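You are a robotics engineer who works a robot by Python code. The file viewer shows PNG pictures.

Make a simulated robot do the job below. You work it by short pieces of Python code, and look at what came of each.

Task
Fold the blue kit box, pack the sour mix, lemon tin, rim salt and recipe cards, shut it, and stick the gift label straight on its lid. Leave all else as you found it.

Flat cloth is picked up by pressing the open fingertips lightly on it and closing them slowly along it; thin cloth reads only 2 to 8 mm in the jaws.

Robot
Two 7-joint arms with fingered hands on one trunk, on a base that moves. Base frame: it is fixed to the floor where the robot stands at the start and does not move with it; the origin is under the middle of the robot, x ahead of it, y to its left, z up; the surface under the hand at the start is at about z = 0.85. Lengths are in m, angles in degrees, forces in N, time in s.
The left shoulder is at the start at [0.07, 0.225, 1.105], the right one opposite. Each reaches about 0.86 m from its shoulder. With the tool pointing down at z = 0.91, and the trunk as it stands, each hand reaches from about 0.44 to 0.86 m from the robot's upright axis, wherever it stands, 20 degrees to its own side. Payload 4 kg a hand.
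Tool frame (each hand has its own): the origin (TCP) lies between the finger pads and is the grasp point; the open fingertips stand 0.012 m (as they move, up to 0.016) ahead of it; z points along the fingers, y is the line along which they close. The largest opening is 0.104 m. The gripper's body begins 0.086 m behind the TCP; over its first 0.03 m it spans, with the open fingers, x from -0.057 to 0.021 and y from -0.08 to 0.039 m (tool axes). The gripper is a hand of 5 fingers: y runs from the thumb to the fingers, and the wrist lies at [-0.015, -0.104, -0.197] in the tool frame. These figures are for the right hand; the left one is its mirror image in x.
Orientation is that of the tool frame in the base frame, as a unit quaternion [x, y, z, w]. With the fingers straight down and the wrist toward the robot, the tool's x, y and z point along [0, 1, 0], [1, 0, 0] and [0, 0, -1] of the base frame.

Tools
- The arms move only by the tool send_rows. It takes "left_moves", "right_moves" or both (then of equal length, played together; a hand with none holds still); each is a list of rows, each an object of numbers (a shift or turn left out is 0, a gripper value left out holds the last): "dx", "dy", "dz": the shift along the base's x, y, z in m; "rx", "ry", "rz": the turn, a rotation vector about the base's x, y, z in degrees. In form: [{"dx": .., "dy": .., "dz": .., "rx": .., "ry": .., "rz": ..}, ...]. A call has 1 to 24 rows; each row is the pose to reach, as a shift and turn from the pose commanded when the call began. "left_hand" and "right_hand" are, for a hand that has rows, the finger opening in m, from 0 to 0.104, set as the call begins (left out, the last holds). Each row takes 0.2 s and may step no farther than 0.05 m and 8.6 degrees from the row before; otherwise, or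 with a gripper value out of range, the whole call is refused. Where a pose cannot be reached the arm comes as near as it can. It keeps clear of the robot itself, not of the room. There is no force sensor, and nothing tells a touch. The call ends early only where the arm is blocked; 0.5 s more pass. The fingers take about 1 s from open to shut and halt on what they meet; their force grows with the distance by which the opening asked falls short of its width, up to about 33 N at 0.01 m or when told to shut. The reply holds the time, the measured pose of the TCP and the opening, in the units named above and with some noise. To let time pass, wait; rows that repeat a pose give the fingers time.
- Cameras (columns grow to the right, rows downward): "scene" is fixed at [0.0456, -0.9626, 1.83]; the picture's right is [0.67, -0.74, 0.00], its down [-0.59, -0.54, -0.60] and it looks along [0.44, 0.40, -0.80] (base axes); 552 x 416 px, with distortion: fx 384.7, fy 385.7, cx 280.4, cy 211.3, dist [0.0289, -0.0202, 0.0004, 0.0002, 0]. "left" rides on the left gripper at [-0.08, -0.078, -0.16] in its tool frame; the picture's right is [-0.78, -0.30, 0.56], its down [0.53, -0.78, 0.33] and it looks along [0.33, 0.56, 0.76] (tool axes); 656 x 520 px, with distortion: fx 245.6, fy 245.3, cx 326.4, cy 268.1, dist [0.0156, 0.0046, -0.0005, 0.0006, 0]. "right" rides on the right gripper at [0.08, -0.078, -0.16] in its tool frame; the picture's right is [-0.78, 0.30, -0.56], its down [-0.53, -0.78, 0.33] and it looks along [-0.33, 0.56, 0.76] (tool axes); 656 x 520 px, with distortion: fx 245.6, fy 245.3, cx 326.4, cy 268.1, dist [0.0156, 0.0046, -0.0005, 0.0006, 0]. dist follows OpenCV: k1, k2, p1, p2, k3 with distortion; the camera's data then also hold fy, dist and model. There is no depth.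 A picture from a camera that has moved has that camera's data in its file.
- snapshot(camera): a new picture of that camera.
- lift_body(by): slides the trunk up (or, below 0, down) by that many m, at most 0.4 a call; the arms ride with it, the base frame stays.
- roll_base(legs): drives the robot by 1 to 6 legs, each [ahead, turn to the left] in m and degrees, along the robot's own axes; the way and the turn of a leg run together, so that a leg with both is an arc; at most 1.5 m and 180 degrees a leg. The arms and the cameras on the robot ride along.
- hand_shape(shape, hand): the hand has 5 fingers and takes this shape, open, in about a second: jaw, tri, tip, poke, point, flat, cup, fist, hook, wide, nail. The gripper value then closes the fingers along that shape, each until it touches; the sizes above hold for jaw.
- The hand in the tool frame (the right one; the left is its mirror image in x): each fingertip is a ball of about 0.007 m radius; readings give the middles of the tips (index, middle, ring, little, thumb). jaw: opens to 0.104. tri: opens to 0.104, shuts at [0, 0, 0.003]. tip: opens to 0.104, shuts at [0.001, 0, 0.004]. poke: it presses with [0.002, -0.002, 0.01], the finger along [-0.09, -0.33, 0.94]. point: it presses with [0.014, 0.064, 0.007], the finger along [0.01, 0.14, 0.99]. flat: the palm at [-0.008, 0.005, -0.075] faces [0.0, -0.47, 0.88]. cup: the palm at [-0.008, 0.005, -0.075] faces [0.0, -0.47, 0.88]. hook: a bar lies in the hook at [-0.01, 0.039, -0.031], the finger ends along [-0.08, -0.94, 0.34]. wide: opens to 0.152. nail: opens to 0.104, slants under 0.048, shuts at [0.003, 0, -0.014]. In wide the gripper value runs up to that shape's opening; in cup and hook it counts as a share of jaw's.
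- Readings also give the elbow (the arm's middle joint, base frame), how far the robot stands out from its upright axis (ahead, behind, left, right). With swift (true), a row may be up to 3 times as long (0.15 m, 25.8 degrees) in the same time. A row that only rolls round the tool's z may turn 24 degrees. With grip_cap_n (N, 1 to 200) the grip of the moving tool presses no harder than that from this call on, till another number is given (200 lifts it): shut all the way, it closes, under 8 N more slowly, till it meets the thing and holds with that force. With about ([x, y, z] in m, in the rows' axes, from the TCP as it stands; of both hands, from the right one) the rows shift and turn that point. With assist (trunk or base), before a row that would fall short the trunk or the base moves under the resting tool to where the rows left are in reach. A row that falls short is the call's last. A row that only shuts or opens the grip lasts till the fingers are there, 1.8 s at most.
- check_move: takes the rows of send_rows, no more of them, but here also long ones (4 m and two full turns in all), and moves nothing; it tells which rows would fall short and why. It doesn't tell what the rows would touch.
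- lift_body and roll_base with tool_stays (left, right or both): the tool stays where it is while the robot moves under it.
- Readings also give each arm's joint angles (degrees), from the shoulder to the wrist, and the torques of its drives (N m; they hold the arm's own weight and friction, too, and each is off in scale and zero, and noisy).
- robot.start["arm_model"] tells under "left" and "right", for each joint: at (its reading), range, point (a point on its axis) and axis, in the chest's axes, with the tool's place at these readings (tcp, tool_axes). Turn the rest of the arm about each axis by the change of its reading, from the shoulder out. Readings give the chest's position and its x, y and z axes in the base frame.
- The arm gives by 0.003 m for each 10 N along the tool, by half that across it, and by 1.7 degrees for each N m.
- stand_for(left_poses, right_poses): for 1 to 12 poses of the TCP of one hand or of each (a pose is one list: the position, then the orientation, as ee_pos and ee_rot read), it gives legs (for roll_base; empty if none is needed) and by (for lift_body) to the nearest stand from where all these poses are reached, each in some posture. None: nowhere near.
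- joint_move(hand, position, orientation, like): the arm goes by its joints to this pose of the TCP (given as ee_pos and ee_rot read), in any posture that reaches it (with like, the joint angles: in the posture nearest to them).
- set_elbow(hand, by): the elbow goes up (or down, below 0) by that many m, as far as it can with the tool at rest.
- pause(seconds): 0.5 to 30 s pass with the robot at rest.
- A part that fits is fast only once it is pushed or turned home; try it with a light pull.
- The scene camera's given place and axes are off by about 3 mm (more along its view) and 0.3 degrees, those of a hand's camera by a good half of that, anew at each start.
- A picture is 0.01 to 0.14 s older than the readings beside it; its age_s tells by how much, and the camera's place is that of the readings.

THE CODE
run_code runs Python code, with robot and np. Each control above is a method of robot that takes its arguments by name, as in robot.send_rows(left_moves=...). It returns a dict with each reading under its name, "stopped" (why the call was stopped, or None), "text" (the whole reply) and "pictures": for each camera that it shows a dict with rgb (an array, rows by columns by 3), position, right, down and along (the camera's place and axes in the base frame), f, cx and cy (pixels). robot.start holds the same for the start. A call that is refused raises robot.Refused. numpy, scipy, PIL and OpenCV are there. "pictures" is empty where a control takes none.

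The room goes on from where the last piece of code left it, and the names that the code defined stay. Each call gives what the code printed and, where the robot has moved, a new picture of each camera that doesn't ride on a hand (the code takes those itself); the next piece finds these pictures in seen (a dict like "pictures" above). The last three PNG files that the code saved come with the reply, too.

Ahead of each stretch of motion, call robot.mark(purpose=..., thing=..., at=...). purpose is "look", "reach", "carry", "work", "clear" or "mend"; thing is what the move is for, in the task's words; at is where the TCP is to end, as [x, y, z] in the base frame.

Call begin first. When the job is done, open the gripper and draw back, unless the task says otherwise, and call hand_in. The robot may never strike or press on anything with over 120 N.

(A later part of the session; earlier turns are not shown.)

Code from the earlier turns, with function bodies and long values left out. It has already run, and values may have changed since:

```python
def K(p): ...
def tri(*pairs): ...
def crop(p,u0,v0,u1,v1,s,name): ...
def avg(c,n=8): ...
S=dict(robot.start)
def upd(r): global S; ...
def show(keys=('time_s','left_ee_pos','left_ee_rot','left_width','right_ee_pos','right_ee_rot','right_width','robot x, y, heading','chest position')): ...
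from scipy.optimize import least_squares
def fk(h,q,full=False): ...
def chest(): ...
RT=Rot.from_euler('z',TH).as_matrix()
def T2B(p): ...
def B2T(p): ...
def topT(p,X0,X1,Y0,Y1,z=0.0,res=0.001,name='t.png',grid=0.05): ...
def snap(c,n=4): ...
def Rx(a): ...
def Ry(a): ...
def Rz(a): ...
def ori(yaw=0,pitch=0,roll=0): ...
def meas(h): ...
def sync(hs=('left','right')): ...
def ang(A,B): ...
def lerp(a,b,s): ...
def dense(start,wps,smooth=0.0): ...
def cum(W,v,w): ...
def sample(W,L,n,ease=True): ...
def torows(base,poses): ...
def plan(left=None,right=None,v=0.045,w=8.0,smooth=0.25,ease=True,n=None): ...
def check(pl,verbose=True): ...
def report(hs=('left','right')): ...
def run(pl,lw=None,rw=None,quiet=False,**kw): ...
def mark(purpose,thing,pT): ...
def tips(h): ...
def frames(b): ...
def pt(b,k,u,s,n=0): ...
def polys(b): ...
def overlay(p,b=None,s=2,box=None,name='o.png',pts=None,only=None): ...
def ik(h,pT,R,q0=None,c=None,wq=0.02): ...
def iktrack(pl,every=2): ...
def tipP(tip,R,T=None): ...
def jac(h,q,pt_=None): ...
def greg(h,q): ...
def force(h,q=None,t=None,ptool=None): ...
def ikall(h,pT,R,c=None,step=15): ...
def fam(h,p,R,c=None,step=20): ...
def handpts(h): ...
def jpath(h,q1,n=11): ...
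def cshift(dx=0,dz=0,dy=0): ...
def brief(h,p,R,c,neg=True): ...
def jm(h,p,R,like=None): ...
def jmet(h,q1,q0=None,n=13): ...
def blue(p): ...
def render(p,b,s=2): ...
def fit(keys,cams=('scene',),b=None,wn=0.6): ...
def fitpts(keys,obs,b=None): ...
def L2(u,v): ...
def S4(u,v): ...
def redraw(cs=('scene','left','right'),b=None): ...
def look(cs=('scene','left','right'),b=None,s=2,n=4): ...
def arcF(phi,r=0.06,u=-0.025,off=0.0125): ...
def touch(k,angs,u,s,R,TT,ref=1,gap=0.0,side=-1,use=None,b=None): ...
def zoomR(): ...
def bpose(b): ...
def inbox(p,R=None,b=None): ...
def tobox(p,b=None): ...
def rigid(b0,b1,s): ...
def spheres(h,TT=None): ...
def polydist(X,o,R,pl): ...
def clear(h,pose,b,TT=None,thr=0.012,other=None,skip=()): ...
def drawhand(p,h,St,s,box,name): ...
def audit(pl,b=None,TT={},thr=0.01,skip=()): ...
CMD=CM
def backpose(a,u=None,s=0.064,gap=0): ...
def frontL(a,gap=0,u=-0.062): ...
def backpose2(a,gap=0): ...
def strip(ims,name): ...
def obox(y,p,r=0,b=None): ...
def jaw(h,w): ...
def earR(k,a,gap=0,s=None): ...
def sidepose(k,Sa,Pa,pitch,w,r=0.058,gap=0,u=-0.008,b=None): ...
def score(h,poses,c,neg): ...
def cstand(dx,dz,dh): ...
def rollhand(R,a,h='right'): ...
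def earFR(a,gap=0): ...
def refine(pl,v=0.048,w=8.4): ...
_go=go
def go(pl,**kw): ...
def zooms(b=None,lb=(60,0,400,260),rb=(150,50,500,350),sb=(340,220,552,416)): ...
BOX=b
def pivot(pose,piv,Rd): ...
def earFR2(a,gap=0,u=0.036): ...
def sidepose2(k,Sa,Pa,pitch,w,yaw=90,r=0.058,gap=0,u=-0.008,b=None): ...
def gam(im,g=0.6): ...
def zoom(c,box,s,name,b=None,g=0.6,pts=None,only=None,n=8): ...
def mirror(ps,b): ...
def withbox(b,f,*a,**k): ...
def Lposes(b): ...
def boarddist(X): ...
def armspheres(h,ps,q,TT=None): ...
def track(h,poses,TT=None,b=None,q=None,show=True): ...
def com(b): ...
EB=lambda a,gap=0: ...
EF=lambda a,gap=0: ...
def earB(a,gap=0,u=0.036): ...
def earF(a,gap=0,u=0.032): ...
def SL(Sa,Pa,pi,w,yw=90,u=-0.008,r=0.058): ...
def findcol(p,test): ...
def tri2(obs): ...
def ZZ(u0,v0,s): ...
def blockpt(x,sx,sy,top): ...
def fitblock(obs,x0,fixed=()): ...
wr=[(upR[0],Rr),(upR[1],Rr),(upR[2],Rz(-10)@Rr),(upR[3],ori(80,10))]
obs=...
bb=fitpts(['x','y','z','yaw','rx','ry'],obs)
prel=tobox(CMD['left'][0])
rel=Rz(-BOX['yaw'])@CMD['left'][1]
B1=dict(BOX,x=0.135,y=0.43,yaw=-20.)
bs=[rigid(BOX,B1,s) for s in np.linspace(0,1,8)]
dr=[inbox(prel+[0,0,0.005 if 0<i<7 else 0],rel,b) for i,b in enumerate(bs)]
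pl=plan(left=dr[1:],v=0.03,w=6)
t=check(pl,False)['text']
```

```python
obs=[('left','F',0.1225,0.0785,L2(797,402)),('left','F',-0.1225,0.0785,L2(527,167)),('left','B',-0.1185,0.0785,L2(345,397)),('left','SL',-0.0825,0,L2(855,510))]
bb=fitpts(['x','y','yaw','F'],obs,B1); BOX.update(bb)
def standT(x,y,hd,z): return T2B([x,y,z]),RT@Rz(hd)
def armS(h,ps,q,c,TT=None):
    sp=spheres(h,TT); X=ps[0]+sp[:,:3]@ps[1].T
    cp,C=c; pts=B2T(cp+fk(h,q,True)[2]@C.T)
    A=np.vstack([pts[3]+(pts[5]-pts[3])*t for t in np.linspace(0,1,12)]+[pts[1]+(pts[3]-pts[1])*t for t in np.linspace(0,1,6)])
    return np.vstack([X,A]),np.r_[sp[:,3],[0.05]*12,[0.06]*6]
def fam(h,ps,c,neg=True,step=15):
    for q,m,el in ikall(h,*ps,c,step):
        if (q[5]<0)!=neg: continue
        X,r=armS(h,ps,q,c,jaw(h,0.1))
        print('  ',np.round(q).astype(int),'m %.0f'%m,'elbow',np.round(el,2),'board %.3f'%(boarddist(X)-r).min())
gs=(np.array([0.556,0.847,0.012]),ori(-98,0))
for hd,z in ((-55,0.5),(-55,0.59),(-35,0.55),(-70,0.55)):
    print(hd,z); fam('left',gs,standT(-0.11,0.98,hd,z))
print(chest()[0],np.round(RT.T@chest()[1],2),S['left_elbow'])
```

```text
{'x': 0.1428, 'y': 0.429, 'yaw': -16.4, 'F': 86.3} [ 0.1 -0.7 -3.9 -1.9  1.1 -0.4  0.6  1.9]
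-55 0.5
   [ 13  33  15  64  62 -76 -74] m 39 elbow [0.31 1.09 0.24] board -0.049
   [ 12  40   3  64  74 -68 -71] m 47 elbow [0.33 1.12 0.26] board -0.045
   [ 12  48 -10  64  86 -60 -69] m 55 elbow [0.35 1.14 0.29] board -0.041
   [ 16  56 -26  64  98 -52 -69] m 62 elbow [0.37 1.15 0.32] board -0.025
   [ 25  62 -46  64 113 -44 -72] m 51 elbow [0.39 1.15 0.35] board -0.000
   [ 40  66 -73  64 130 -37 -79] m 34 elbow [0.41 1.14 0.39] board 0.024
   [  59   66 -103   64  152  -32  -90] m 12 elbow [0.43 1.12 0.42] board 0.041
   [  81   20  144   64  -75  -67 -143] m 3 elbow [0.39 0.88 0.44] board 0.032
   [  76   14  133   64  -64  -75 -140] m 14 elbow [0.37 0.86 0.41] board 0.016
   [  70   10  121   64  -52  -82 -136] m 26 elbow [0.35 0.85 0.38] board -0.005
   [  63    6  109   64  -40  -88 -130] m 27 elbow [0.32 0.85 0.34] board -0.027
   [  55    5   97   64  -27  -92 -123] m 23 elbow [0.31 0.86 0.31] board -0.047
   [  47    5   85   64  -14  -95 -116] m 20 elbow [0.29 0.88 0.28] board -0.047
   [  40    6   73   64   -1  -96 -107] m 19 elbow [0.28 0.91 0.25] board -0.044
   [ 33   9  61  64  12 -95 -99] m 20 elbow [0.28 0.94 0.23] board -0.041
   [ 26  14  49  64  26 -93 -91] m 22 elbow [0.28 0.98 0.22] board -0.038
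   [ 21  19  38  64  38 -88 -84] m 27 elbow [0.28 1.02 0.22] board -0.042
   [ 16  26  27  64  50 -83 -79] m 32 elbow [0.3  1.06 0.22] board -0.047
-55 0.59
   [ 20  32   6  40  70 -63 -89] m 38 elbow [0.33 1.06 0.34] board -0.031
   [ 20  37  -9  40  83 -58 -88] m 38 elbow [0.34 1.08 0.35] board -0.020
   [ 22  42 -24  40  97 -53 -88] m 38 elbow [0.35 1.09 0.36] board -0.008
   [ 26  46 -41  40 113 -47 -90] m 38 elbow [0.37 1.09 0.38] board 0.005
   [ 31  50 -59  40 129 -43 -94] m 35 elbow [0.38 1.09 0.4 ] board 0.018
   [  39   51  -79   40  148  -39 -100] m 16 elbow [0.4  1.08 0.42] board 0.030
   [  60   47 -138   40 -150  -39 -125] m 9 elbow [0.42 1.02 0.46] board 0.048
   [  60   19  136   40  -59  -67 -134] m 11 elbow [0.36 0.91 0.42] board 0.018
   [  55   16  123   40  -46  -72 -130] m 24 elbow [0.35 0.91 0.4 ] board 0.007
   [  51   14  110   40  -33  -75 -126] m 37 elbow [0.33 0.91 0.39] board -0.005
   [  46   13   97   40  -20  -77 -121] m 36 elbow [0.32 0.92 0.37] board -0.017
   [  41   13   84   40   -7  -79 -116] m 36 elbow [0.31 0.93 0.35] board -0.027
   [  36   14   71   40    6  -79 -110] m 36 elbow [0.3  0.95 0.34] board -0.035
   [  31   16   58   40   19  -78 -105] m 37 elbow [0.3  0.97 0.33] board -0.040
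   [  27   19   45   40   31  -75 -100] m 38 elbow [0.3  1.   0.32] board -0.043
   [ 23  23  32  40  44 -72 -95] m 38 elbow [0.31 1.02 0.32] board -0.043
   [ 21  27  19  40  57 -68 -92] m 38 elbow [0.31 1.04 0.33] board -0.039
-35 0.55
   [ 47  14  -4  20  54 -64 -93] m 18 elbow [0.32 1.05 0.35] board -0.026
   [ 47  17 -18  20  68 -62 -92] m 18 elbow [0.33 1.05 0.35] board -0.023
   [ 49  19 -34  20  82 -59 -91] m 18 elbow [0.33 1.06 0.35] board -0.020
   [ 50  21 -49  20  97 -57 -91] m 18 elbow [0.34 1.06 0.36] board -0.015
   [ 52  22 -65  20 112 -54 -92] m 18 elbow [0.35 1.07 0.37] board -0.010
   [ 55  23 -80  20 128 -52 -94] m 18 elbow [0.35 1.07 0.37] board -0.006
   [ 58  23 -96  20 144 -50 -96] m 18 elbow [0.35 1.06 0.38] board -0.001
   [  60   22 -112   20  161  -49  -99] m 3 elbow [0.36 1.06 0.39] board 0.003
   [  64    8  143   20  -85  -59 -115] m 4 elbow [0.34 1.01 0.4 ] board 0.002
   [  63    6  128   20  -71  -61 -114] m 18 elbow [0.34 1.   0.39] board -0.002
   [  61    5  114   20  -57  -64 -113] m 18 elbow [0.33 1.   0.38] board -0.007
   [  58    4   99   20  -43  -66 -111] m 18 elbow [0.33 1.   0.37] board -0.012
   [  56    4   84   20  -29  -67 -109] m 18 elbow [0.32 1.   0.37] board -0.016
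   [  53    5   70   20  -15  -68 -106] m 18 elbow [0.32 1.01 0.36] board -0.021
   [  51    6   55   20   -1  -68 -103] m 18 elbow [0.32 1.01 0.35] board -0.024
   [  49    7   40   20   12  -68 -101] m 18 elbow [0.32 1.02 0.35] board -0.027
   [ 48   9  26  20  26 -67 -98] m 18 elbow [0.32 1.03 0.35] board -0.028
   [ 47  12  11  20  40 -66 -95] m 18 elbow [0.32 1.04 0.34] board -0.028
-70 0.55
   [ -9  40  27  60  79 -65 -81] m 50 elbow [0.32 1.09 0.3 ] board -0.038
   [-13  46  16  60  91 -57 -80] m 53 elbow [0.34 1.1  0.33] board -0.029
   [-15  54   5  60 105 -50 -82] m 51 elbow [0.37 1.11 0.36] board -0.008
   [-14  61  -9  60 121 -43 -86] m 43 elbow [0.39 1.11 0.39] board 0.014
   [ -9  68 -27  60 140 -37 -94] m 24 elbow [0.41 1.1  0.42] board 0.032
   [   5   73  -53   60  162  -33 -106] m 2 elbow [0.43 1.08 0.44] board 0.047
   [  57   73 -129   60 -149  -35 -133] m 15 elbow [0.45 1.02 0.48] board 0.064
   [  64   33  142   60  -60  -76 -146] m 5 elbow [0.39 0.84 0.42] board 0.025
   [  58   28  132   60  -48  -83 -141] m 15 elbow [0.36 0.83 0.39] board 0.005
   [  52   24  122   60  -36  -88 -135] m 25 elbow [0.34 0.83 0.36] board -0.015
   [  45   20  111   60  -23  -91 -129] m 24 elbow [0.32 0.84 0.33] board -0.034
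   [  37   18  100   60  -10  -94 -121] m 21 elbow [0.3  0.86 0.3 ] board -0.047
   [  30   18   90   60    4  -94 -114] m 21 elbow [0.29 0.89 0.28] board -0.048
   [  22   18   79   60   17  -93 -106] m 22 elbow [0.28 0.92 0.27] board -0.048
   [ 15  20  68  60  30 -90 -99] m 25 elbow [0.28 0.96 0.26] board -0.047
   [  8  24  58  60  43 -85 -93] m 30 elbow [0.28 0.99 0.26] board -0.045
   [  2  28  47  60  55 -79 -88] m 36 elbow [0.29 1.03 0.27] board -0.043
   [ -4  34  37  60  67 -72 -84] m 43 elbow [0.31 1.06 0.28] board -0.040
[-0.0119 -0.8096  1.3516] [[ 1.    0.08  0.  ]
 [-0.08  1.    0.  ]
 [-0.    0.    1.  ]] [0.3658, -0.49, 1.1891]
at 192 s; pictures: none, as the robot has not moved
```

```python
def boxdist(X,r,b=None):
    d={k:(polydist(X,o,R,pl)-r).min() for k,(o,R,pl) in frames(b or BOX).items()}; k=min(d,key=d.get); return k,d[k]
def fam(h,ps,c,neg=True,step=20,w=0.1):
    for q,m,el in ikall(h,*ps,c,step):
        if (q[5]<0)!=neg or m<8 or q[2]>50: continue
        X,r=armS(h,ps,q,c,jaw(h,w))
        print('  ',np.round(q).astype(int),'m %.0f'%m,'elbow',np.round(el,2),'board %.3f'%(boarddist(X)-r).min(),'arm-box %s %.3f'%boxdist(X[-18:],r[-18:]))
gsR=(np.array([0.575,0.853,0.012]),ori(82,0))
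by=BOX['yaw']
for Y,hd,z in ((0.95,25,0.45),(0.95,35,0.45),(0.95,30,0.5)):
    print('sour',Y,hd,z); fam('right',gsR,standT(-0.11,Y,hd,z),False)
for Y,hd,z in ((0.95,-42,0.45),(0.95,-45,0.5)):
    c=standT(-0.11,Y,hd,z)
    print('put sour',hd,z); fam('right',(inbox([0.015,0.0,0.014]),obox(90,0)),c,False)
    print('tin'); fam('left',(np.array([0.555,1.25,0.015]),ori(-45,0)),c)
    print('salt'); fam('left',(np.array([0.58,1.12,0.012]),ori(-90,0)),c)
    print('put'); fam('left',(inbox([-0.035,-0.04,0.014]),obox(-90,0)),c)
print({k:v for k,v in S.items() if 'stand' in k or 'elbow' in k or 'base' in k})
```

```text
sour 0.95 25 0.45
   [  32   26    6   58 -126   84  104] m 31 elbow [0.27 0.72 0.21] board -0.010 arm-box LL 0.078
   [  34   17   22   58 -143   91   97] m 21 elbow [0.27 0.76 0.2 ] board -0.034 arm-box LL 0.124
   [  76   51 -117   58  -28   40   93] m 30 elbow [0.34 0.64 0.39] board 0.036 arm-box T 0.121
   [ 61  53 -87  58 -53  47 104] m 56 elbow [0.33 0.63 0.35] board 0.034 arm-box T 0.084
   [ 47  50 -58  58 -74  56 109] m 56 elbow [0.31 0.63 0.3 ] board 0.031 arm-box LL 0.049
   [ 37  44 -33  58 -92  65 111] m 50 elbow [0.29 0.64 0.26] board 0.025 arm-box LL 0.025
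   [  32   35  -12   58 -109   75  109] m 40 elbow [0.27 0.67 0.23] board 0.012 arm-box LL 0.038
sour 0.95 35 0.45
   [  17   35   15   67 -118   84  107] m 31 elbow [0.27 0.7  0.2 ] board -0.003 arm-box LL 0.066
   [  22   25   30   67 -135   93  100] m 22 elbow [0.27 0.76 0.18] board -0.030 arm-box LL 0.118
   [  29   17   45   67 -152   99   91] m 12 elbow [0.27 0.81 0.18] board -0.042 arm-box LL 0.173
   [  82   66 -128   67  -17   36   85] m 19 elbow [0.37 0.65 0.42] board 0.043 arm-box T 0.149
   [ 55  69 -87  67 -46  41 100] m 60 elbow [0.34 0.62 0.37] board 0.040 arm-box T 0.099
   [ 30  65 -47  67 -68  51 109] m 63 elbow [0.32 0.62 0.32] board 0.036 arm-box T 0.066
   [ 18  56 -20  67 -86  62 112] m 53 elbow [0.29 0.63 0.27] board 0.030 arm-box LL 0.024
   [  16   45    0   67 -103   73  111] m 42 elbow [0.28 0.66 0.23] board 0.019 arm-box LL 0.025
sour 0.95 30 0.5
   [  26   30    7   53 -120   77   99] m 38 elbow [0.27 0.72 0.25] board -0.010 arm-box LL 0.084
   [  28   22   24   53 -137   84   94] m 27 elbow [0.27 0.76 0.24] board -0.033 arm-box LL 0.122
   [  33   14   40   53 -154   89   86] m 10 elbow [0.27 0.8  0.24] board -0.050 arm-box LL 0.165
   [  68   53 -117   53  -17   39   82] m 30 elbow [0.36 0.67 0.41] board 0.035 arm-box T 0.157
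   [ 54  55 -87  53 -44  43  94] m 51 elbow [0.34 0.65 0.38] board 0.031 arm-box T 0.119
   [ 40  53 -58  53 -67  51 101] m 51 elbow [0.32 0.64 0.34] board 0.025 arm-box LL 0.093
   [ 31  47 -32  53 -86  60 104] m 51 elbow [0.3  0.66 0.31] board 0.017 arm-box LL 0.065
   [  26   39  -11   53 -103   69  103] m 46 elbow [0.28 0.68 0.28] board 0.007 arm-box LL 0.061
put sour -42 0.45
   [  81   28 -127   51  -27   65   61] m 20 elbow [-0.08  0.44  0.39] board 0.294 arm-box L 0.011
   [  72   31 -105   51  -48   70   69] m 42 elbow [-0.11  0.44  0.36] board 0.294 arm-box L 0.011
   [ 62  32 -81  51 -67  78  74] m 37 elbow [-0.12  0.45  0.32] board 0.294 arm-box L 0.011
   [ 53  29 -59  51 -85  86  76] m 29 elbow [-0.12  0.46  0.28] board 0.294 arm-box L 0.011
   [  46   23  -37   51 -103   95   76] m 20 elbow [-0.11  0.49  0.25] board 0.294 arm-box L 0.011
   [  42   16  -18   51 -121  104   72] m 11 elbow [-0.1   0.52  0.23] board 0.294 arm-box L 0.011
tin
   [-25  43  48  74  76 -65 -55] m 41 elbow [0.18 1.3  0.23] board 0.054 arm-box LL 0.519
   [ 155  137 -132   74   76  -65  -55] m 10 elbow [0.18 1.3  0.23] board 0.054 arm-box LL 0.519
   [-37  51  40  74  91 -53 -54] m 29 elbow [0.19 1.34 0.28] board 0.054 arm-box LL 0.519
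   [-50  60  34  74 109 -40 -57] m 16 elbow [0.21 1.36 0.34] board 0.054 arm-box LL 0.519
   [   1   96  -68   74 -147  -27 -121] m 17 elbow [0.32 1.31 0.47] board 0.054 arm-box LL 0.519
   [ -50  105  -34   74 -118  -36 -137] m 16 elbow [0.36 1.27 0.48] board 0.054 arm-box LL 0.519
salt
   [  5  47  24  59  77 -86 -88] m 29 elbow [0.29 1.23 0.23] board -0.010 arm-box LL 0.519
   [  0  56  10  59  94 -76 -87] m 39 elbow [0.29 1.26 0.27] board 0.006 arm-box LL 0.519
   [  0  66  -7  59 112 -67 -90] m 48 elbow [0.31 1.28 0.31] board 0.016 arm-box LL 0.519
   [ 10  75 -34  59 132 -58 -96] m 32 elbow [0.33 1.28 0.36] board 0.024 arm-box LL 0.519
   [  48   79  -89   59  155  -52 -106] m 9 elbow [0.35 1.27 0.4 ] board 0.032 arm-box LL 0.519
   [ 11  39  37  59  59 -96 -92] m 19 elbow [0.29 1.19 0.21] board -0.038 arm-box LL 0.509
put
put sour -45 0.5
   [  47    4   -1   32 -145   99   58] m 16 elbow [-0.06  0.55  0.29] board 0.294 arm-box L 0.011
   [  71   17 -123   32  -27   71   56] m 24 elbow [-0.07  0.47  0.39] board 0.294 arm-box L 0.011
   [  66   19 -102   32  -48   74   61] m 30 elbow [-0.08  0.47  0.37] board 0.294 arm-box L 0.011
   [ 60  19 -81  32 -68  79  64] m 30 elbow [-0.09  0.48  0.34] board 0.294 arm-box L 0.011
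   [ 55  18 -60  32 -87  85  65] m 30 elbow [-0.09  0.49  0.32] board 0.294 arm-box L 0.011
   [  50   14  -40   32 -107   90   64] m 25 elbow [-0.08  0.51  0.31] board 0.294 arm-box L 0.011
   [  48    9  -20   32 -126   95   62] m 20 elbow [-0.07  0.53  0.29] board 0.294 arm-box L 0.011
tin
   [-29  43  44  66  84 -57 -63] m 37 elbow [0.19 1.3  0.29] board 0.054 arm-box LL 0.531
   [ 151  137 -136   66   84  -57  -63] m 10 elbow [0.19 1.3  0.29] board 0.054 arm-box LL 0.531
   [-38  51  34  66 101 -46 -63] m 28 elbow [0.21 1.32 0.33] board 0.054 arm-box LL 0.531
   [-47  60  24  66 123 -35 -70] m 19 elbow [0.23 1.34 0.38] board 0.054 arm-box LL 0.531
   [-55  70  15  66 153 -28 -85] m 11 elbow [0.26 1.34 0.42] board 0.054 arm-box LL 0.531
salt
   [  2  48  22  49  82 -80 -96] m 35 elbow [0.29 1.22 0.29] board -0.018 arm-box LL 0.527
   [ -1  56   6  49 100 -71 -96] m 44 elbow [0.3  1.24 0.32] board -0.005 arm-box LL 0.531
   [  0  64 -14  49 119 -63 -99] m 45 elbow [0.32 1.26 0.35] board 0.008 arm-box LL 0.531
   [   9   71  -41   49  141  -56 -105] m 23 elbow [0.34 1.25 0.39] board 0.021 arm-box LL 0.531
   [  7  41  36  49  64 -88 -98] m 27 elbow [0.29 1.19 0.26] board -0.032 arm-box LL 0.516
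put
{'left_elbow': [0.3658, -0.49, 1.1891], 'right_elbow': [0.1514, -1.2359, 1.117], 'stands out': [0.651, 0.27, 0.475, 0.468]}
at 192 s; pictures: none, as the robot has not moved
```

```python
def scan(h,ps,c,neg,w=0.1):
    o=[]
    for q,m,el in ikall(h,*ps,c,20):
        if (q[5]<0)!=neg or m<5 or q[2]>50 or q[0]>130: continue
        X,r=armS(h,ps,q,c,jaw(h,w)); o.append((int(q[2]),round(el[2],2),int(1000*(boarddist(X)-r).min()),int(1000*boxdist(X[-18:],r[-18:])[1])))
    return sorted(o)
for Y in (0.80,0.86,0.92):
  for hd in (25,40):
    for z in (0.5,0.55):
        print(Y,hd,z,[tuple(map(float,t)) for t in scan('right',gsR,standT(-0.11,Y,hd,z),False)])
zoom('right',(420,190,520,260),10,'z.png',None,0.7)
```

```text
0.8 25 0.5 [(-127.0, 0.4, 46.0, 113.0), (-105.0, 0.38, 48.0, 88.0), (-83.0, 0.35, 47.0, 67.0), (-60.0, 0.32, 44.0, 55.0), (-39.0, 0.3, 37.0, 38.0), (-19.0, 0.28, 27.0, 30.0), (0.0, 0.27, 14.0, 44.0), (18.0, 0.27, 0.0, 70.0)]
0.8 25 0.55 [(-125.0, 0.39, 21.0, 138.0), (-105.0, 0.38, 21.0, 132.0), (-84.0, 0.37, 21.0, 127.0), (-63.0, 0.37, 19.0, 123.0), (-43.0, 0.36, 16.0, 119.0), (-23.0, 0.36, 12.0, 117.0), (-3.0, 0.35, 8.0, 119.0), (16.0, 0.35, 5.0, 123.0)]
0.8 40 0.5 [(-115.0, 0.42, 63.0, 124.0), (-83.0, 0.38, 63.0, 85.0), (-53.0, 0.33, 59.0, 53.0), (-28.0, 0.29, 53.0, 34.0), (-8.0, 0.26, 43.0, 0.0), (8.0, 0.23, 26.0, 10.0), (25.0, 0.22, 2.0, 54.0), (41.0, 0.23, -24.0, 104.0)]
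0.8 40 0.55 [(-137.0, 0.45, 55.0, 179.0), (-112.0, 0.43, 56.0, 148.0), (-84.0, 0.4, 54.0, 116.0), (-58.0, 0.37, 50.0, 84.0), (-34.0, 0.33, 43.0, 64.0), (-13.0, 0.31, 32.0, 51.0), (5.0, 0.29, 18.0, 50.0), (22.0, 0.28, 1.0, 73.0), (39.0, 0.28, -16.0, 108.0)]
0.86 25 0.5 [(-131.0, 0.41, 43.0, 141.0), (-108.0, 0.39, 43.0, 112.0), (-84.0, 0.36, 42.0, 82.0), (-60.0, 0.32, 37.0, 64.0), (-38.0, 0.3, 30.0, 41.0), (-17.0, 0.27, 19.0, 37.0), (1.0, 0.26, 5.0, 57.0), (19.0, 0.26, -13.0, 90.0)]
0.86 25 0.55 [(-129.0, 0.41, 26.0, 162.0), (-107.0, 0.4, 26.0, 143.0), (-85.0, 0.38, 23.0, 127.0), (-63.0, 0.36, 19.0, 117.0), (-42.0, 0.35, 13.0, 106.0), (-21.0, 0.34, 6.0, 103.0), (-2.0, 0.33, -2.0, 108.0), (17.0, 0.33, -10.0, 121.0)]
0.86 40 0.5 [(-119.0, 0.43, 56.0, 150.0), (-83.0, 0.39, 54.0, 106.0), (-49.0, 0.35, 50.0, 65.0), (-24.0, 0.3, 43.0, 41.0), (-4.0, 0.26, 32.0, 13.0), (12.0, 0.24, 15.0, 31.0), (28.0, 0.22, -10.0, 78.0), (43.0, 0.22, -38.0, 129.0)]
0.86 40 0.55 [(-140.0, 0.46, 51.0, 207.0), (-114.0, 0.44, 50.0, 174.0), (-84.0, 0.41, 47.0, 133.0), (-55.0, 0.37, 42.0, 99.0), (-31.0, 0.34, 33.0, 80.0), (-10.0, 0.31, 21.0, 63.0), (8.0, 0.29, 7.0, 66.0), (25.0, 0.28, -9.0, 92.0), (41.0, 0.28, -30.0, 130.0)]
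0.92 25 0.5 [(-136.0, 0.42, 35.0, 170.0), (-111.0, 0.4, 34.0, 133.0), (-86.0, 0.37, 31.0, 102.0), (-60.0, 0.33, 26.0, 79.0), (-37.0, 0.3, 19.0, 56.0), (-16.0, 0.27, 9.0, 56.0), (2.0, 0.26, -6.0, 79.0), (20.0, 0.25, -26.0, 114.0)]
0.92 25 0.55 [(-132.0, 0.42, 21.0, 187.0), (-110.0, 0.4, 20.0, 165.0), (-87.0, 0.39, 16.0, 146.0), (-64.0, 0.37, 11.0, 129.0), (-42.0, 0.35, 4.0, 117.0), (-21.0, 0.33, -3.0, 114.0), (-1.0, 0.32, -13.0, 122.0), (17.0, 0.32, -22.0, 138.0), (36.0, 0.32, -31.0, 159.0)]
0.92 40 0.5 [(-123.0, 0.44, 47.0, 176.0), (-83.0, 0.4, 44.0, 127.0), (-46.0, 0.36, 37.0, 88.0), (-19.0, 0.31, 29.0, 59.0), (0.0, 0.27, 19.0, 39.0), (15.0, 0.24, 2.0, 59.0), (30.0, 0.23, -23.0, 102.0), (45.0, 0.22, -46.0, 152.0)]
0.92 40 0.55 [(-116.0, 0.44, 43.0, 197.0), (-84.0, 0.42, 37.0, 157.0), (-53.0, 0.39, 29.0, 124.0), (-28.0, 0.35, 20.0, 104.0), (-7.0, 0.32, 8.0, 86.0), (10.0, 0.3, -4.0, 91.0), (27.0, 0.28, -22.0, 117.0), (43.0, 0.28, -40.0, 154.0)]
at 192 s; pictures: z.png
```

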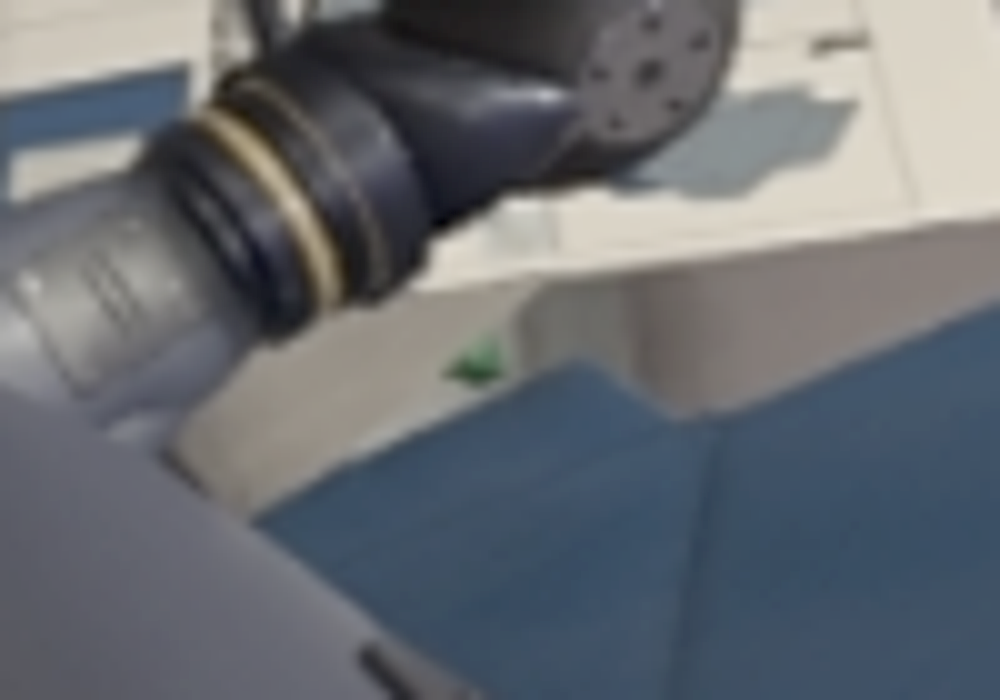

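```python
def inchest(f,l,z,yaw,pitch=0,c=None):
    cp,C=c or chest(); Q=RT.T@C; hd=np.degrees(np.arctan2(Q[1,0],Q[0,0])); p=B2T(cp)+Q@np.array([f,l,0]); p[2]=z
    return p,ori(hd+yaw,pitch)
def heading():
    Q=RT.T@chest()[1]; return np.degrees(np.arctan2(Q[1,0],Q[0,0]))
p0,R0L=CMD['left']; ex=Rz(BOX['yaw'])[:,0]
tl=inchest(0.38,0.24,0.28,-70); tr=inchest(0.38,-0.30,0.38,60)
wl=[(p0+[0,0,0.012]-ex*0.002,R0L),(p0+[0,0,0.085]-ex*0.02,R0L),(p0+[0,0,0.16]-ex*0.09,Rz(15)@R0L),tl]
pl=plan(left=wl,right=[tr],v=0.042)
pl['left']=[CMD['left']]+pl['left']; pl['right']=[CMD['right']]+pl['right']
print(len(pl['left']),check(pl,False)['text'])
audit(pl,BOX,{'left':jaw('left',0.05)},0.012)
track('left',pl['left'][::3]+[tl],jaw('left',0.05),BOX); track('right',[tr],None,BOX)
```

```text
11 every row is in reach
left fingertips at the last pose, as now bent (base frame): [[0.402, -0.651, 1.127], [0.417, -0.646, 1.128], [0.433, -0.641, 1.131], [0.449, -0.639, 1.143], [0.404, -0.632, 1.128]]
right fingertips at the last pose, as now bent (base frame): [[0.321, -1.146, 1.227], [0.334, -1.157, 1.226], [0.348, -1.167, 1.229], [0.361, -1.175, 1.242], [0.284, -1.2, 1.228]]
left 0 {'SL': ('link', 11), 'PL': ('link', 11)}
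left 0 [  54   32  -58   33   95  -87 -121] e 0.0 0.0 wrist [0.23 0.62 0.23] board 0.163 arm-box LL 0.018
left 1 [  52   49  -55   65  100  -90 -101] e 0.0 0.0 wrist [0.2  0.64 0.33] board 0.218 arm-box T 0.098
left 2 [ 46  71 -51 100 109 -75 -71] e 0.0 0.0 wrist [0.09 0.64 0.41] board 0.340 arm-box T 0.193
left 3 [ 46  81 -49 126 103 -60 -35] e 0.0 0.0 wrist [-0.    0.58  0.47] board 0.458 arm-box T 0.268
left 4 [ 47  81 -49 129 101 -59 -29] e 0.0 0.0 wrist [-0.01  0.57  0.48] board 0.472 arm-box T 0.279
right 0 [ 25  54  13 125 -84 106 164] e 0.0 0.0 wrist [-0.09 -0.17  0.58] board 0.916 arm-box LR 0.555
at 192 s; pictures: scene
```

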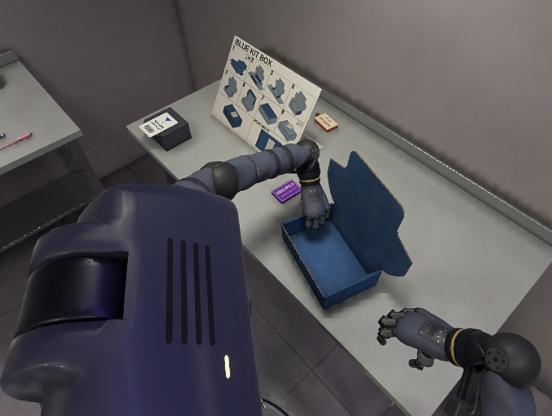

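```python
def drive(st,legs,n=8):
    x,y,hd=st; out=[(x,y,hd)]
    for a,t in legs:
        for i in range(n):
            m=np.radians(hd+t/n/2); k=np.sinc(np.radians(t/n)/2/np.pi); x+=a/n*k*np.cos(m); y+=a/n*k*np.sin(m); hd+=t/n; out.append((x,y,hd))
    return out
def here():
    p=B2T(chest()[0]); return p[0],p[1],heading()
def sweep(legs,qs=None,z=None,b=None,n=5,show=True):
    z=B2T(chest()[0])[2] if z is None else z; best={}
    for x,y,hd in drive(here(),legs,n):
        c=standT(x,y,hd,z); s='%.2f %.2f %4.0f'%(x,y,hd)
        for h in ('left','right'):
            q=np.array(S[h+'_joint angles'] if qs is None else qs[h],float); p,R=fk(h,q); ps=(B2T(c[0]+c[1]@p),RT.T@c[1]@R)
            X,r=armS(h,ps,q,c); k,d=boxdist(X,r,b)
            s+=' | %s tcp %s board %.2f box %s %.2f minX %.2f minz %.2f'%(h[0],np.round(ps[0],2),(boarddist(X)-r).min(),k,d,(X[:,0]-r).min(),(X[:,2]-r).min())
        if show: print(s)
def solve2(goal,a1,guess=(60,0.5)):
    st=here()
    f=lambda v:np.array(drive(st,[[a1,v[0]],[v[1],goal[2]-st[2]-v[0]]],4)[-1][:2])-goal[:2]
    v=least_squares(f,guess).x; return [[a1,round(v[0],1)],[round(v[1],3),round(goal[2]-st[2]-v[0],1)]]
tr=inchest(0.42,-0.22,0.37,70,25)
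qr=track('right',[lerp(CMD['right'],tr,s) for s in (0.3,0.6,1)],None,BOX); ql=track('left',pl['left'],None,None,show=False)
legs=solve2(np.array([-0.11,0.82,43]),0.05); print(here(),legs)
sweep(legs,{'left':ql,'right':qr})
```

```text
right 0 [ 28  38 -20 118 -91  89 138] e 0.0 0.0 wrist [ 0.   -0.05  0.44] board 0.726 arm-box LR 0.349
right 1 [ 23  43  -7 121 -85  87 142] e 0.0 0.0 wrist [-0.02 -0.1   0.47] board 0.776 arm-box LR 0.415
right 2 [ 18  45  10 122 -79  85 149] e 0.0 0.0 wrist [-0.06 -0.17  0.5 ] board 0.842 arm-box LR 0.496
(np.float64(-0.4000766735249373), np.float64(0.25449320915504753), np.float64(-4.821894321975674)) [[0.05, np.float64(90.8)], [np.float64(0.608), np.float64(-43.0)]]
-0.40 0.25   -5 | l tcp [-0.    0.46  0.28] board 0.46 box T 0.19 minX -0.37 minz 0.27 | r tcp [-0.   -0.    0.37] board 0.84 box LR 0.30 minX -0.41 minz 0.23
-0.39 0.26   13 | l tcp [-0.08  0.58  0.28] board 0.45 box F 0.24 minX -0.45 minz 0.27 | r tcp [0.07 0.14 0.37] board 0.69 box T 0.18 minX -0.33 minz 0.23
-0.38 0.26   31 | l tcp [-0.18  0.66  0.28] board 0.52 box F 0.33 minX -0.62 minz 0.27 | r tcp [0.09 0.29 0.37] board 0.54 box T 0.11 minX -0.26 minz 0.23
-0.37 0.27   50 | l tcp [-0.31  0.71  0.28] board 0.63 box F 0.44 minX -0.77 minz 0.27 | r tcp [0.07 0.44 0.37] board 0.45 box T 0.11 minX -0.22 minz 0.23
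-0.37 0.27   68 | l tcp [-0.45  0.72  0.28] board 0.75 box F 0.56 minX -0.89 minz 0.27 | r tcp [-0.01  0.58  0.37] board 0.43 box T 0.04 minX -0.19 minz 0.23
-0.37 0.28   86 | l tcp [-0.58  0.68  0.28] board 0.88 box F 0.68 minX -0.96 minz 0.27 | r tcp [-0.12  0.69  0.37] board 0.40 box T 0.07 minX -0.20 minz 0.23
-0.35 0.40   77 | l tcp [-0.5   0.83  0.28] board 0.80 box F 0.65 minX -0.92 minz 0.27 | r tcp [-0.04  0.77  0.37] board 0.34 box T 0.05 minX -0.17 minz 0.23
-0.31 0.52   69 | l tcp [-0.4   0.96  0.28] board 0.71 box F 0.64 minX -0.84 minz 0.27 | r tcp [0.04 0.83 0.37] board 0.27 box T 0.02 minX -0.14 minz 0.23
-0.26 0.63   60 | l tcp [-0.28  1.08  0.28] board 0.60 box F 0.64 minX -0.73 minz 0.27 | r tcp [0.14 0.88 0.37] board 0.21 box T -0.00 minX -0.09 minz 0.23
-0.19 0.73   52 | l tcp [-0.14  1.18  0.28] board 0.48 box F 0.63 minX -0.60 minz 0.27 | r tcp [0.24 0.92 0.37] board 0.16 box T 0.00 minX -0.03 minz 0.23
-0.11 0.82   43 | l tcp [0.   1.25 0.28] board 0.36 box F 0.64 minX -0.45 minz 0.27 | r tcp [0.35 0.94 0.37] board 0.11 box LL 0.03 minX 0.03 minz 0.23
at 192 s; pictures: none, as the robot has not moved
```

```python
tl=inchest(0.42,0.17,0.27,-55,10); tr=inchest(0.44,-0.20,0.34,75,20)
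wl=[(p0+[0,0,0.012]-ex*0.002,R0L),(p0+[0,0,0.085]-ex*0.02,R0L),(p0+[0,0,0.17]-ex*0.08,Rz(15)@R0L),tl]
pl=plan(left=wl,right=[tr],v=0.042)
pl['left']=[CMD['left']]+pl['left']; pl['right']=[CMD['right']]+pl['right']
audit(pl,BOX,{'left':jaw('left',0.05)},0.012)
mark('clear','blue kit box',tl[0])
_go(pl,lw=0.05,grip_cap_n=200)
print(B2T(S['left_elbow']),B2T(S['right_elbow']),S['stands out'],B2T(S['chest position']))
look(b=BOX)
```

```text
left 0 {'SL': ('link', 11), 'PL': ('link', 11)}
left T [0.0332 0.3898 0.2713] err mm [0.4 1.2 1.3] ang 0.2 w 0.0497 q [41.7, 71.4, -48.0, 132.5, 76.5, -48.9, 0.0] tq [8.89, 7.39, 5.29, 0.36, 0.2, 0.95, -0.04]
right T [0.0205 0.0163 0.3397] err mm [-1.  -1.9 -0.3] ang 0.6 w 0.0495 q [24.9, 45.9, -2.4, 116.6, -80.9, 85.5, 144.6] tq [10.24, 6.99, 4.68, 2.78, 0.58, -0.85, -0.1]
[-0.19677313  0.77060445  0.423     ] [-0.25290756 -0.21868171  0.3015    ] [0.5, 0.27, 0.608, 0.539] [-0.39902229  0.25399494  0.4995    ]
at 196 s; pictures: scene, scene.png, left.png, right.png
```

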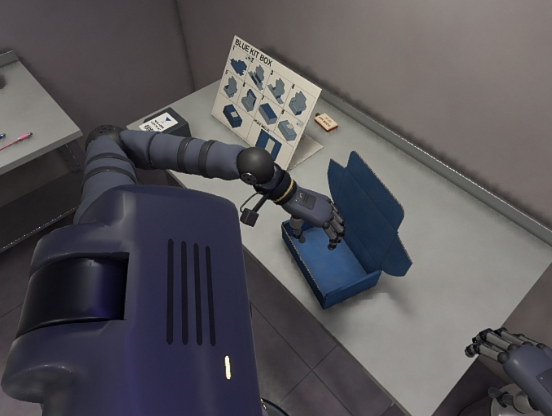

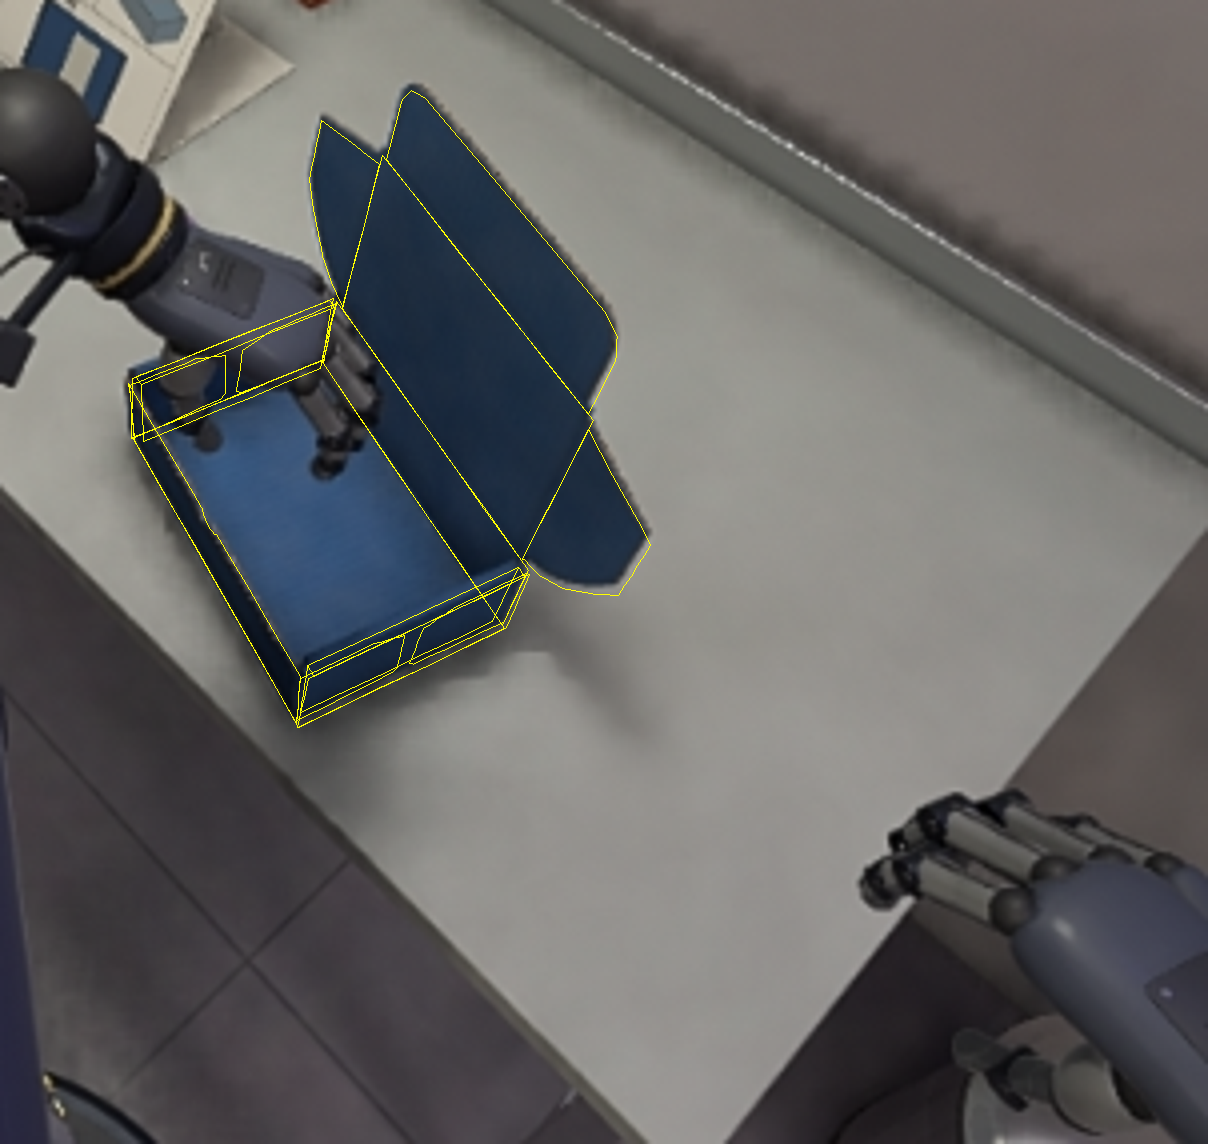

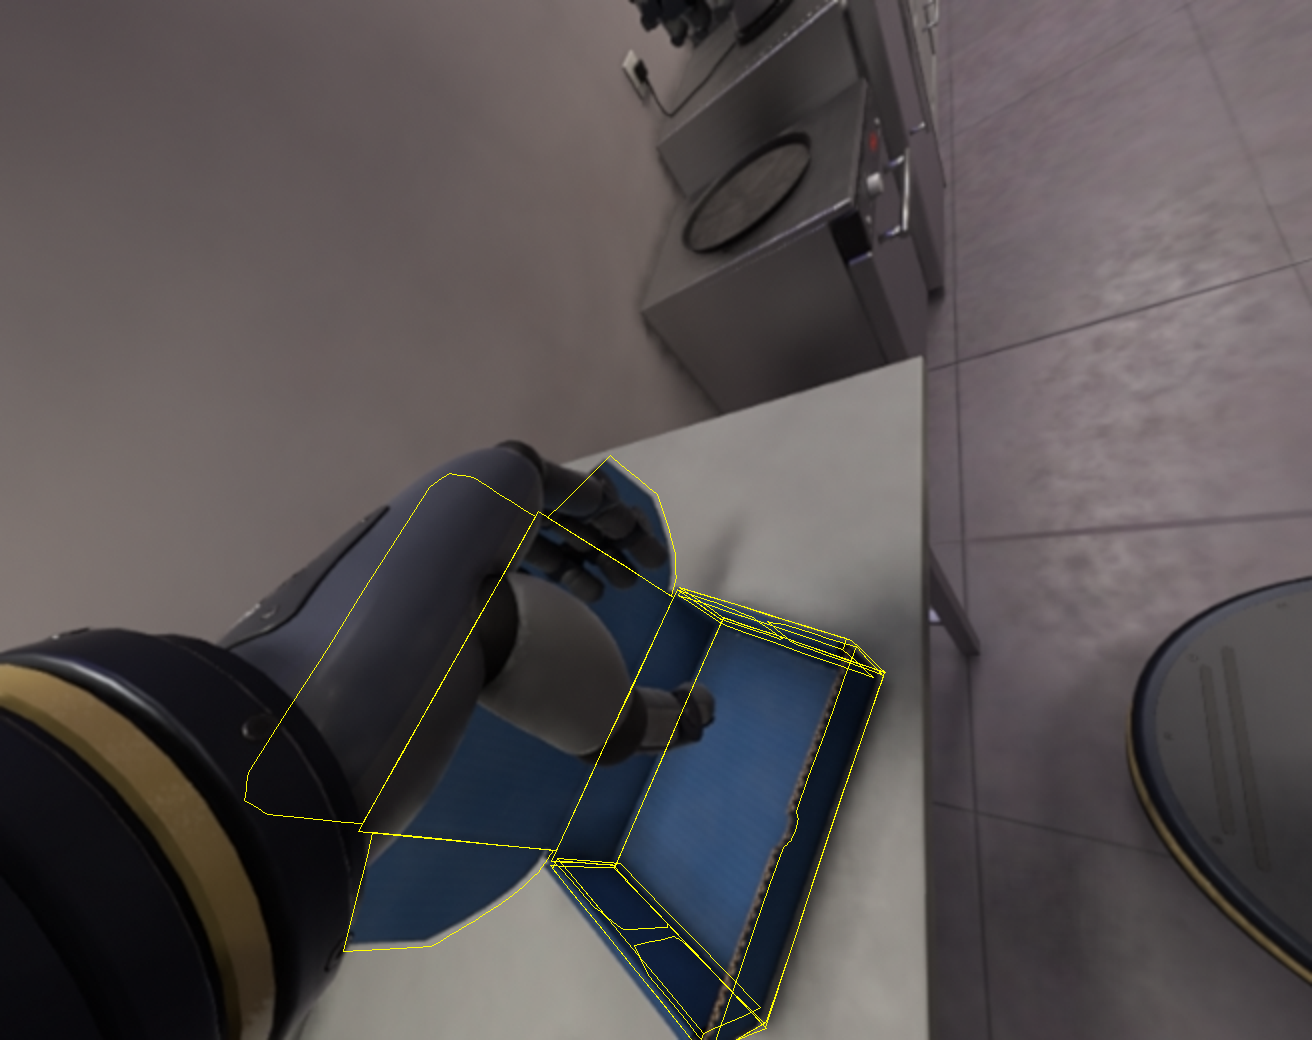

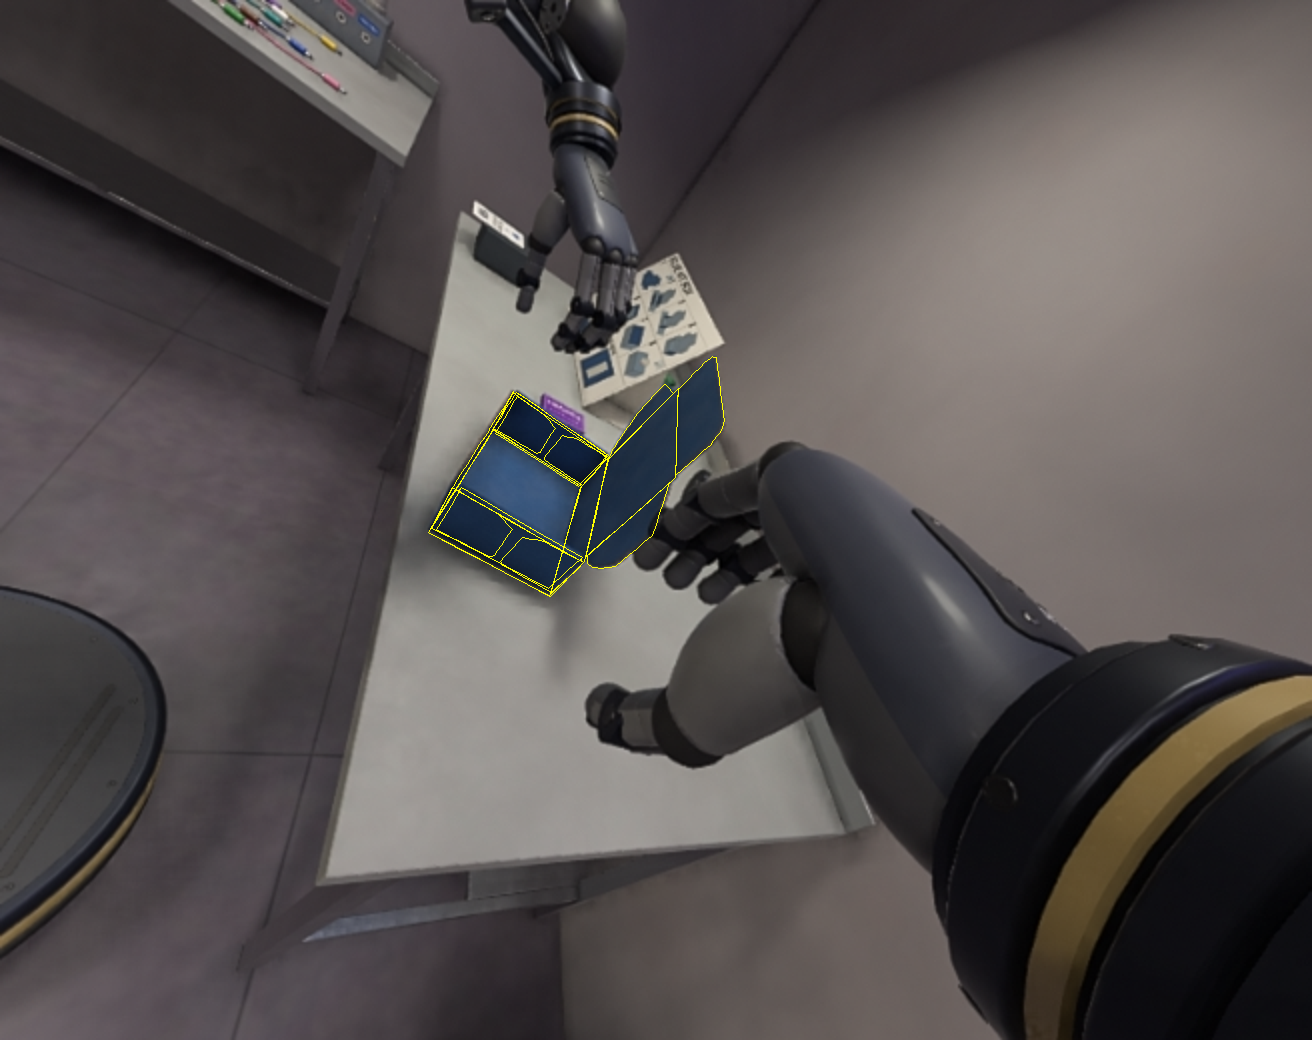

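```python
mark('reach','sour mix',gsR[0])
upd(robot.set_elbow(hand='right',by=0.15)); sync(); report(['right']); print(B2T(S['right_elbow']))
legs=solve2(np.array([-0.115,0.82,43]),0.12); print(here(),legs)
sweep(legs)
```

```text
right T [0.0205 0.0168 0.3396] err mm [0. 0. 0.] ang 0.0 w 0.0495 q [52.4, 74.7, -49.4, 116.6, -57.6, 54.3, 132.2] tq [8.64, 5.73, 7.48, 1.03, 0.69, -0.72, -0.09]
[-0.28531112 -0.29616222  0.4499    ]
(np.float64(-0.39869411500285434), np.float64(0.2537260508056725), np.float64(-4.827527891970428)) [[0.12, np.float64(96.4)], [np.float64(0.551), np.float64(-48.6)]]
-0.40 0.25   -5 | l tcp [0.03 0.39 0.27] board 0.49 box T 0.13 minX -0.37 minz 0.26 | r tcp [0.02 0.02 0.34] board 0.81 box LR 0.26 minX -0.41 minz 0.32
-0.37 0.26   14 | l tcp [-0.01  0.53  0.27] board 0.42 box F 0.19 minX -0.42 minz 0.26 | r tcp [0.1  0.17 0.34] board 0.64 box T 0.13 minX -0.31 minz 0.32
-0.35 0.27   34 | l tcp [-0.1   0.64  0.27] board 0.44 box F 0.25 minX -0.58 minz 0.26 | r tcp [0.12 0.34 0.34] board 0.48 box T 0.07 minX -0.23 minz 0.32
-0.34 0.28   53 | l tcp [-0.22  0.72  0.27] board 0.54 box F 0.36 minX -0.73 minz 0.26 | r tcp [0.09 0.51 0.34] board 0.39 box T 0.12 minX -0.17 minz 0.32
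-0.32 0.30   72 | l tcp [-0.36  0.75  0.27] board 0.66 box F 0.49 minX -0.84 minz 0.26 | r tcp [0.   0.66 0.34] board 0.36 box T 0.08 minX -0.15 minz 0.32
-0.32 0.33   92 | l tcp [-0.5   0.74  0.27] board 0.80 box F 0.62 minX -0.92 minz 0.26 | r tcp [-0.13  0.77  0.34] board 0.33 box T 0.09 minX -0.18 minz 0.32
-0.32 0.44   82 | l tcp [-0.43  0.88  0.27] board 0.72 box F 0.60 minX -0.88 minz 0.26 | r tcp [-0.05  0.84  0.34] board 0.30 box T 0.08 minX -0.14 minz 0.32
-0.29 0.54   72 | l tcp [-0.32  1.    0.27] board 0.63 box F 0.60 minX -0.81 minz 0.26 | r tcp [0.04 0.9  0.34] board 0.25 box T 0.08 minX -0.11 minz 0.32
-0.25 0.65   62 | l tcp [-0.21  1.1   0.27] board 0.52 box F 0.61 minX -0.71 minz 0.26 | r tcp [0.13 0.94 0.34] board 0.21 box T 0.09 minX -0.08 minz 0.32
-0.19 0.74   53 | l tcp [-0.07  1.18  0.27] board 0.40 box SL 0.63 minX -0.58 minz 0.26 | r tcp [0.24 0.97 0.34] board 0.17 box T 0.10 minX -0.03 minz 0.32
-0.11 0.82   43 | l tcp [0.08 1.23 0.27] board 0.28 box F 0.64 minX -0.42 minz 0.26 | r tcp [0.34 0.97 0.34] board 0.09 box T 0.11 minX 0.03 minz 0.32
at 198 s; pictures: scene
```

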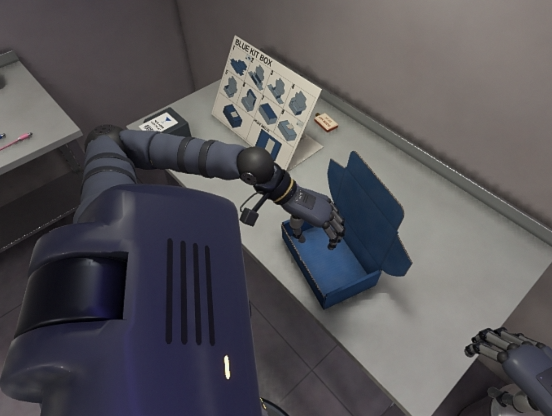

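```python
def solve3(goal,a1,a3,guess=(70,0.4)):
    st=here(); L=lambda v:[[a1,v[0]],[v[1],0],[a3,goal[2]-st[2]-v[0]]]
    v=least_squares(lambda v:np.array(drive(st,L(v),4)[-1][:2])-goal[:2],guess).x
    return [[round(float(a),3),round(float(t),1)] for a,t in L(v)]
legs=solve3(np.array([-0.12,0.82,43]),0.10,0.15); print(legs)
sweep(legs,n=3)
mark('reach','sour mix',gsR[0])
r=upd(robot.roll_base(legs=legs)); sync(); print(r['text'][:400]); print(here()); report()
look(b=BOX)
```

```text
[[0.1, 77.3], [0.408, 0.0], [0.15, -29.5]]
-0.40 0.25   -5 | l tcp [0.03 0.39 0.27] board 0.49 box T 0.13 minX -0.37 minz 0.26 | r tcp [0.02 0.02 0.34] board 0.81 box LR 0.26 minX -0.41 minz 0.32
-0.37 0.26   21 | l tcp [-0.04  0.57  0.27] board 0.41 box F 0.21 minX -0.47 minz 0.26 | r tcp [0.12 0.23 0.34] board 0.58 box T 0.08 minX -0.28 minz 0.32
-0.34 0.28   47 | l tcp [-0.18  0.7   0.27] board 0.50 box F 0.32 minX -0.68 minz 0.26 | r tcp [0.11 0.46 0.34] board 0.40 box T 0.10 minX -0.19 minz 0.32
-0.32 0.31   72 | l tcp [-0.36  0.76  0.27] board 0.66 box F 0.49 minX -0.84 minz 0.26 | r tcp [0.   0.66 0.34] board 0.35 box T 0.08 minX -0.15 minz 0.32
-0.28 0.43   72 | l tcp [-0.32  0.89  0.27] board 0.62 box F 0.52 minX -0.80 minz 0.26 | r tcp [0.04 0.79 0.34] board 0.28 box T 0.08 minX -0.11 minz 0.32
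-0.24 0.56   72 | l tcp [-0.28  1.02  0.27] board 0.59 box F 0.59 minX -0.76 minz 0.26 | r tcp [0.08 0.92 0.34] board 0.22 box T 0.10 minX -0.06 minz 0.32
-0.20 0.69   72 | l tcp [-0.24  1.15  0.27] board 0.55 box F 0.63 minX -0.72 minz 0.26 | r tcp [0.13 1.05 0.34] board 0.16 box T 0.18 minX -0.02 minz 0.32
-0.18 0.74   63 | l tcp [-0.14  1.19  0.27] board 0.47 box F 0.64 minX -0.64 minz 0.26 | r tcp [0.2  1.04 0.34] board 0.16 box T 0.16 minX -0.01 minz 0.32
-0.15 0.78   53 | l tcp [-0.04  1.22  0.27] board 0.38 box F 0.64 minX -0.54 minz 0.26 | r tcp [0.27 1.01 0.34] board 0.14 box T 0.13 minX 0.01 minz 0.32
-0.12 0.82   43 | l tcp [0.07 1.23 0.27] board 0.28 box F 0.64 minX -0.43 minz 0.26 | r tcp [0.34 0.97 0.34] board 0.09 box T 0.11 minX 0.02 minz 0.32
time_s: 205.7
left_ee_pos: [0.5564, 0.0989, 1.1206]
left_ee_rot: [0.808, 0.583, 0.051, 0.069]
left_width: 0.0497
left_shape: jaw
left_fingertips: [[-0.007, 0.0321, 0.0043], [0.011, 0.0318, 0.0036], [0.0267, 0.0342, -0.0001], [0.0432, 0.0337, -0.0125], [0.0005, -0.0329, 0.0031]]
left_joint angles: [41.5, 71.4, -48.0, 132.4, 76.4, -48.8, -0.1]
left_joint torques: [8.9, 6.71, 5.25, 0.85, 0.14, 0.93, 
(np.float64(-0.11874665138703668), np.float64(0.8065894223678246), np.float64(42.302699217757194))
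left T [0.0757 1.2147 0.2706] err mm [0. 0. 0.] ang 0.0 w 0.0497 q [41.5, 71.4, -48.0, 132.4, 76.4, -48.8, -0.1] tq [8.9, 6.71, 5.25, 0.85, 0.14, 0.93, 0.0]
right T [0.3418 0.9531 0.3408] err mm [0. 0. 0.] ang 0.0 w 0.0495 q [52.3, 74.7, -49.2, 116.6, -57.5, 54.4, 132.2] tq [9.23, 5.43, 7.1, 0.99, 0.58, -0.77, -0.05]
at 206 s; pictures: scene, scene.png, left.png, right.png
```

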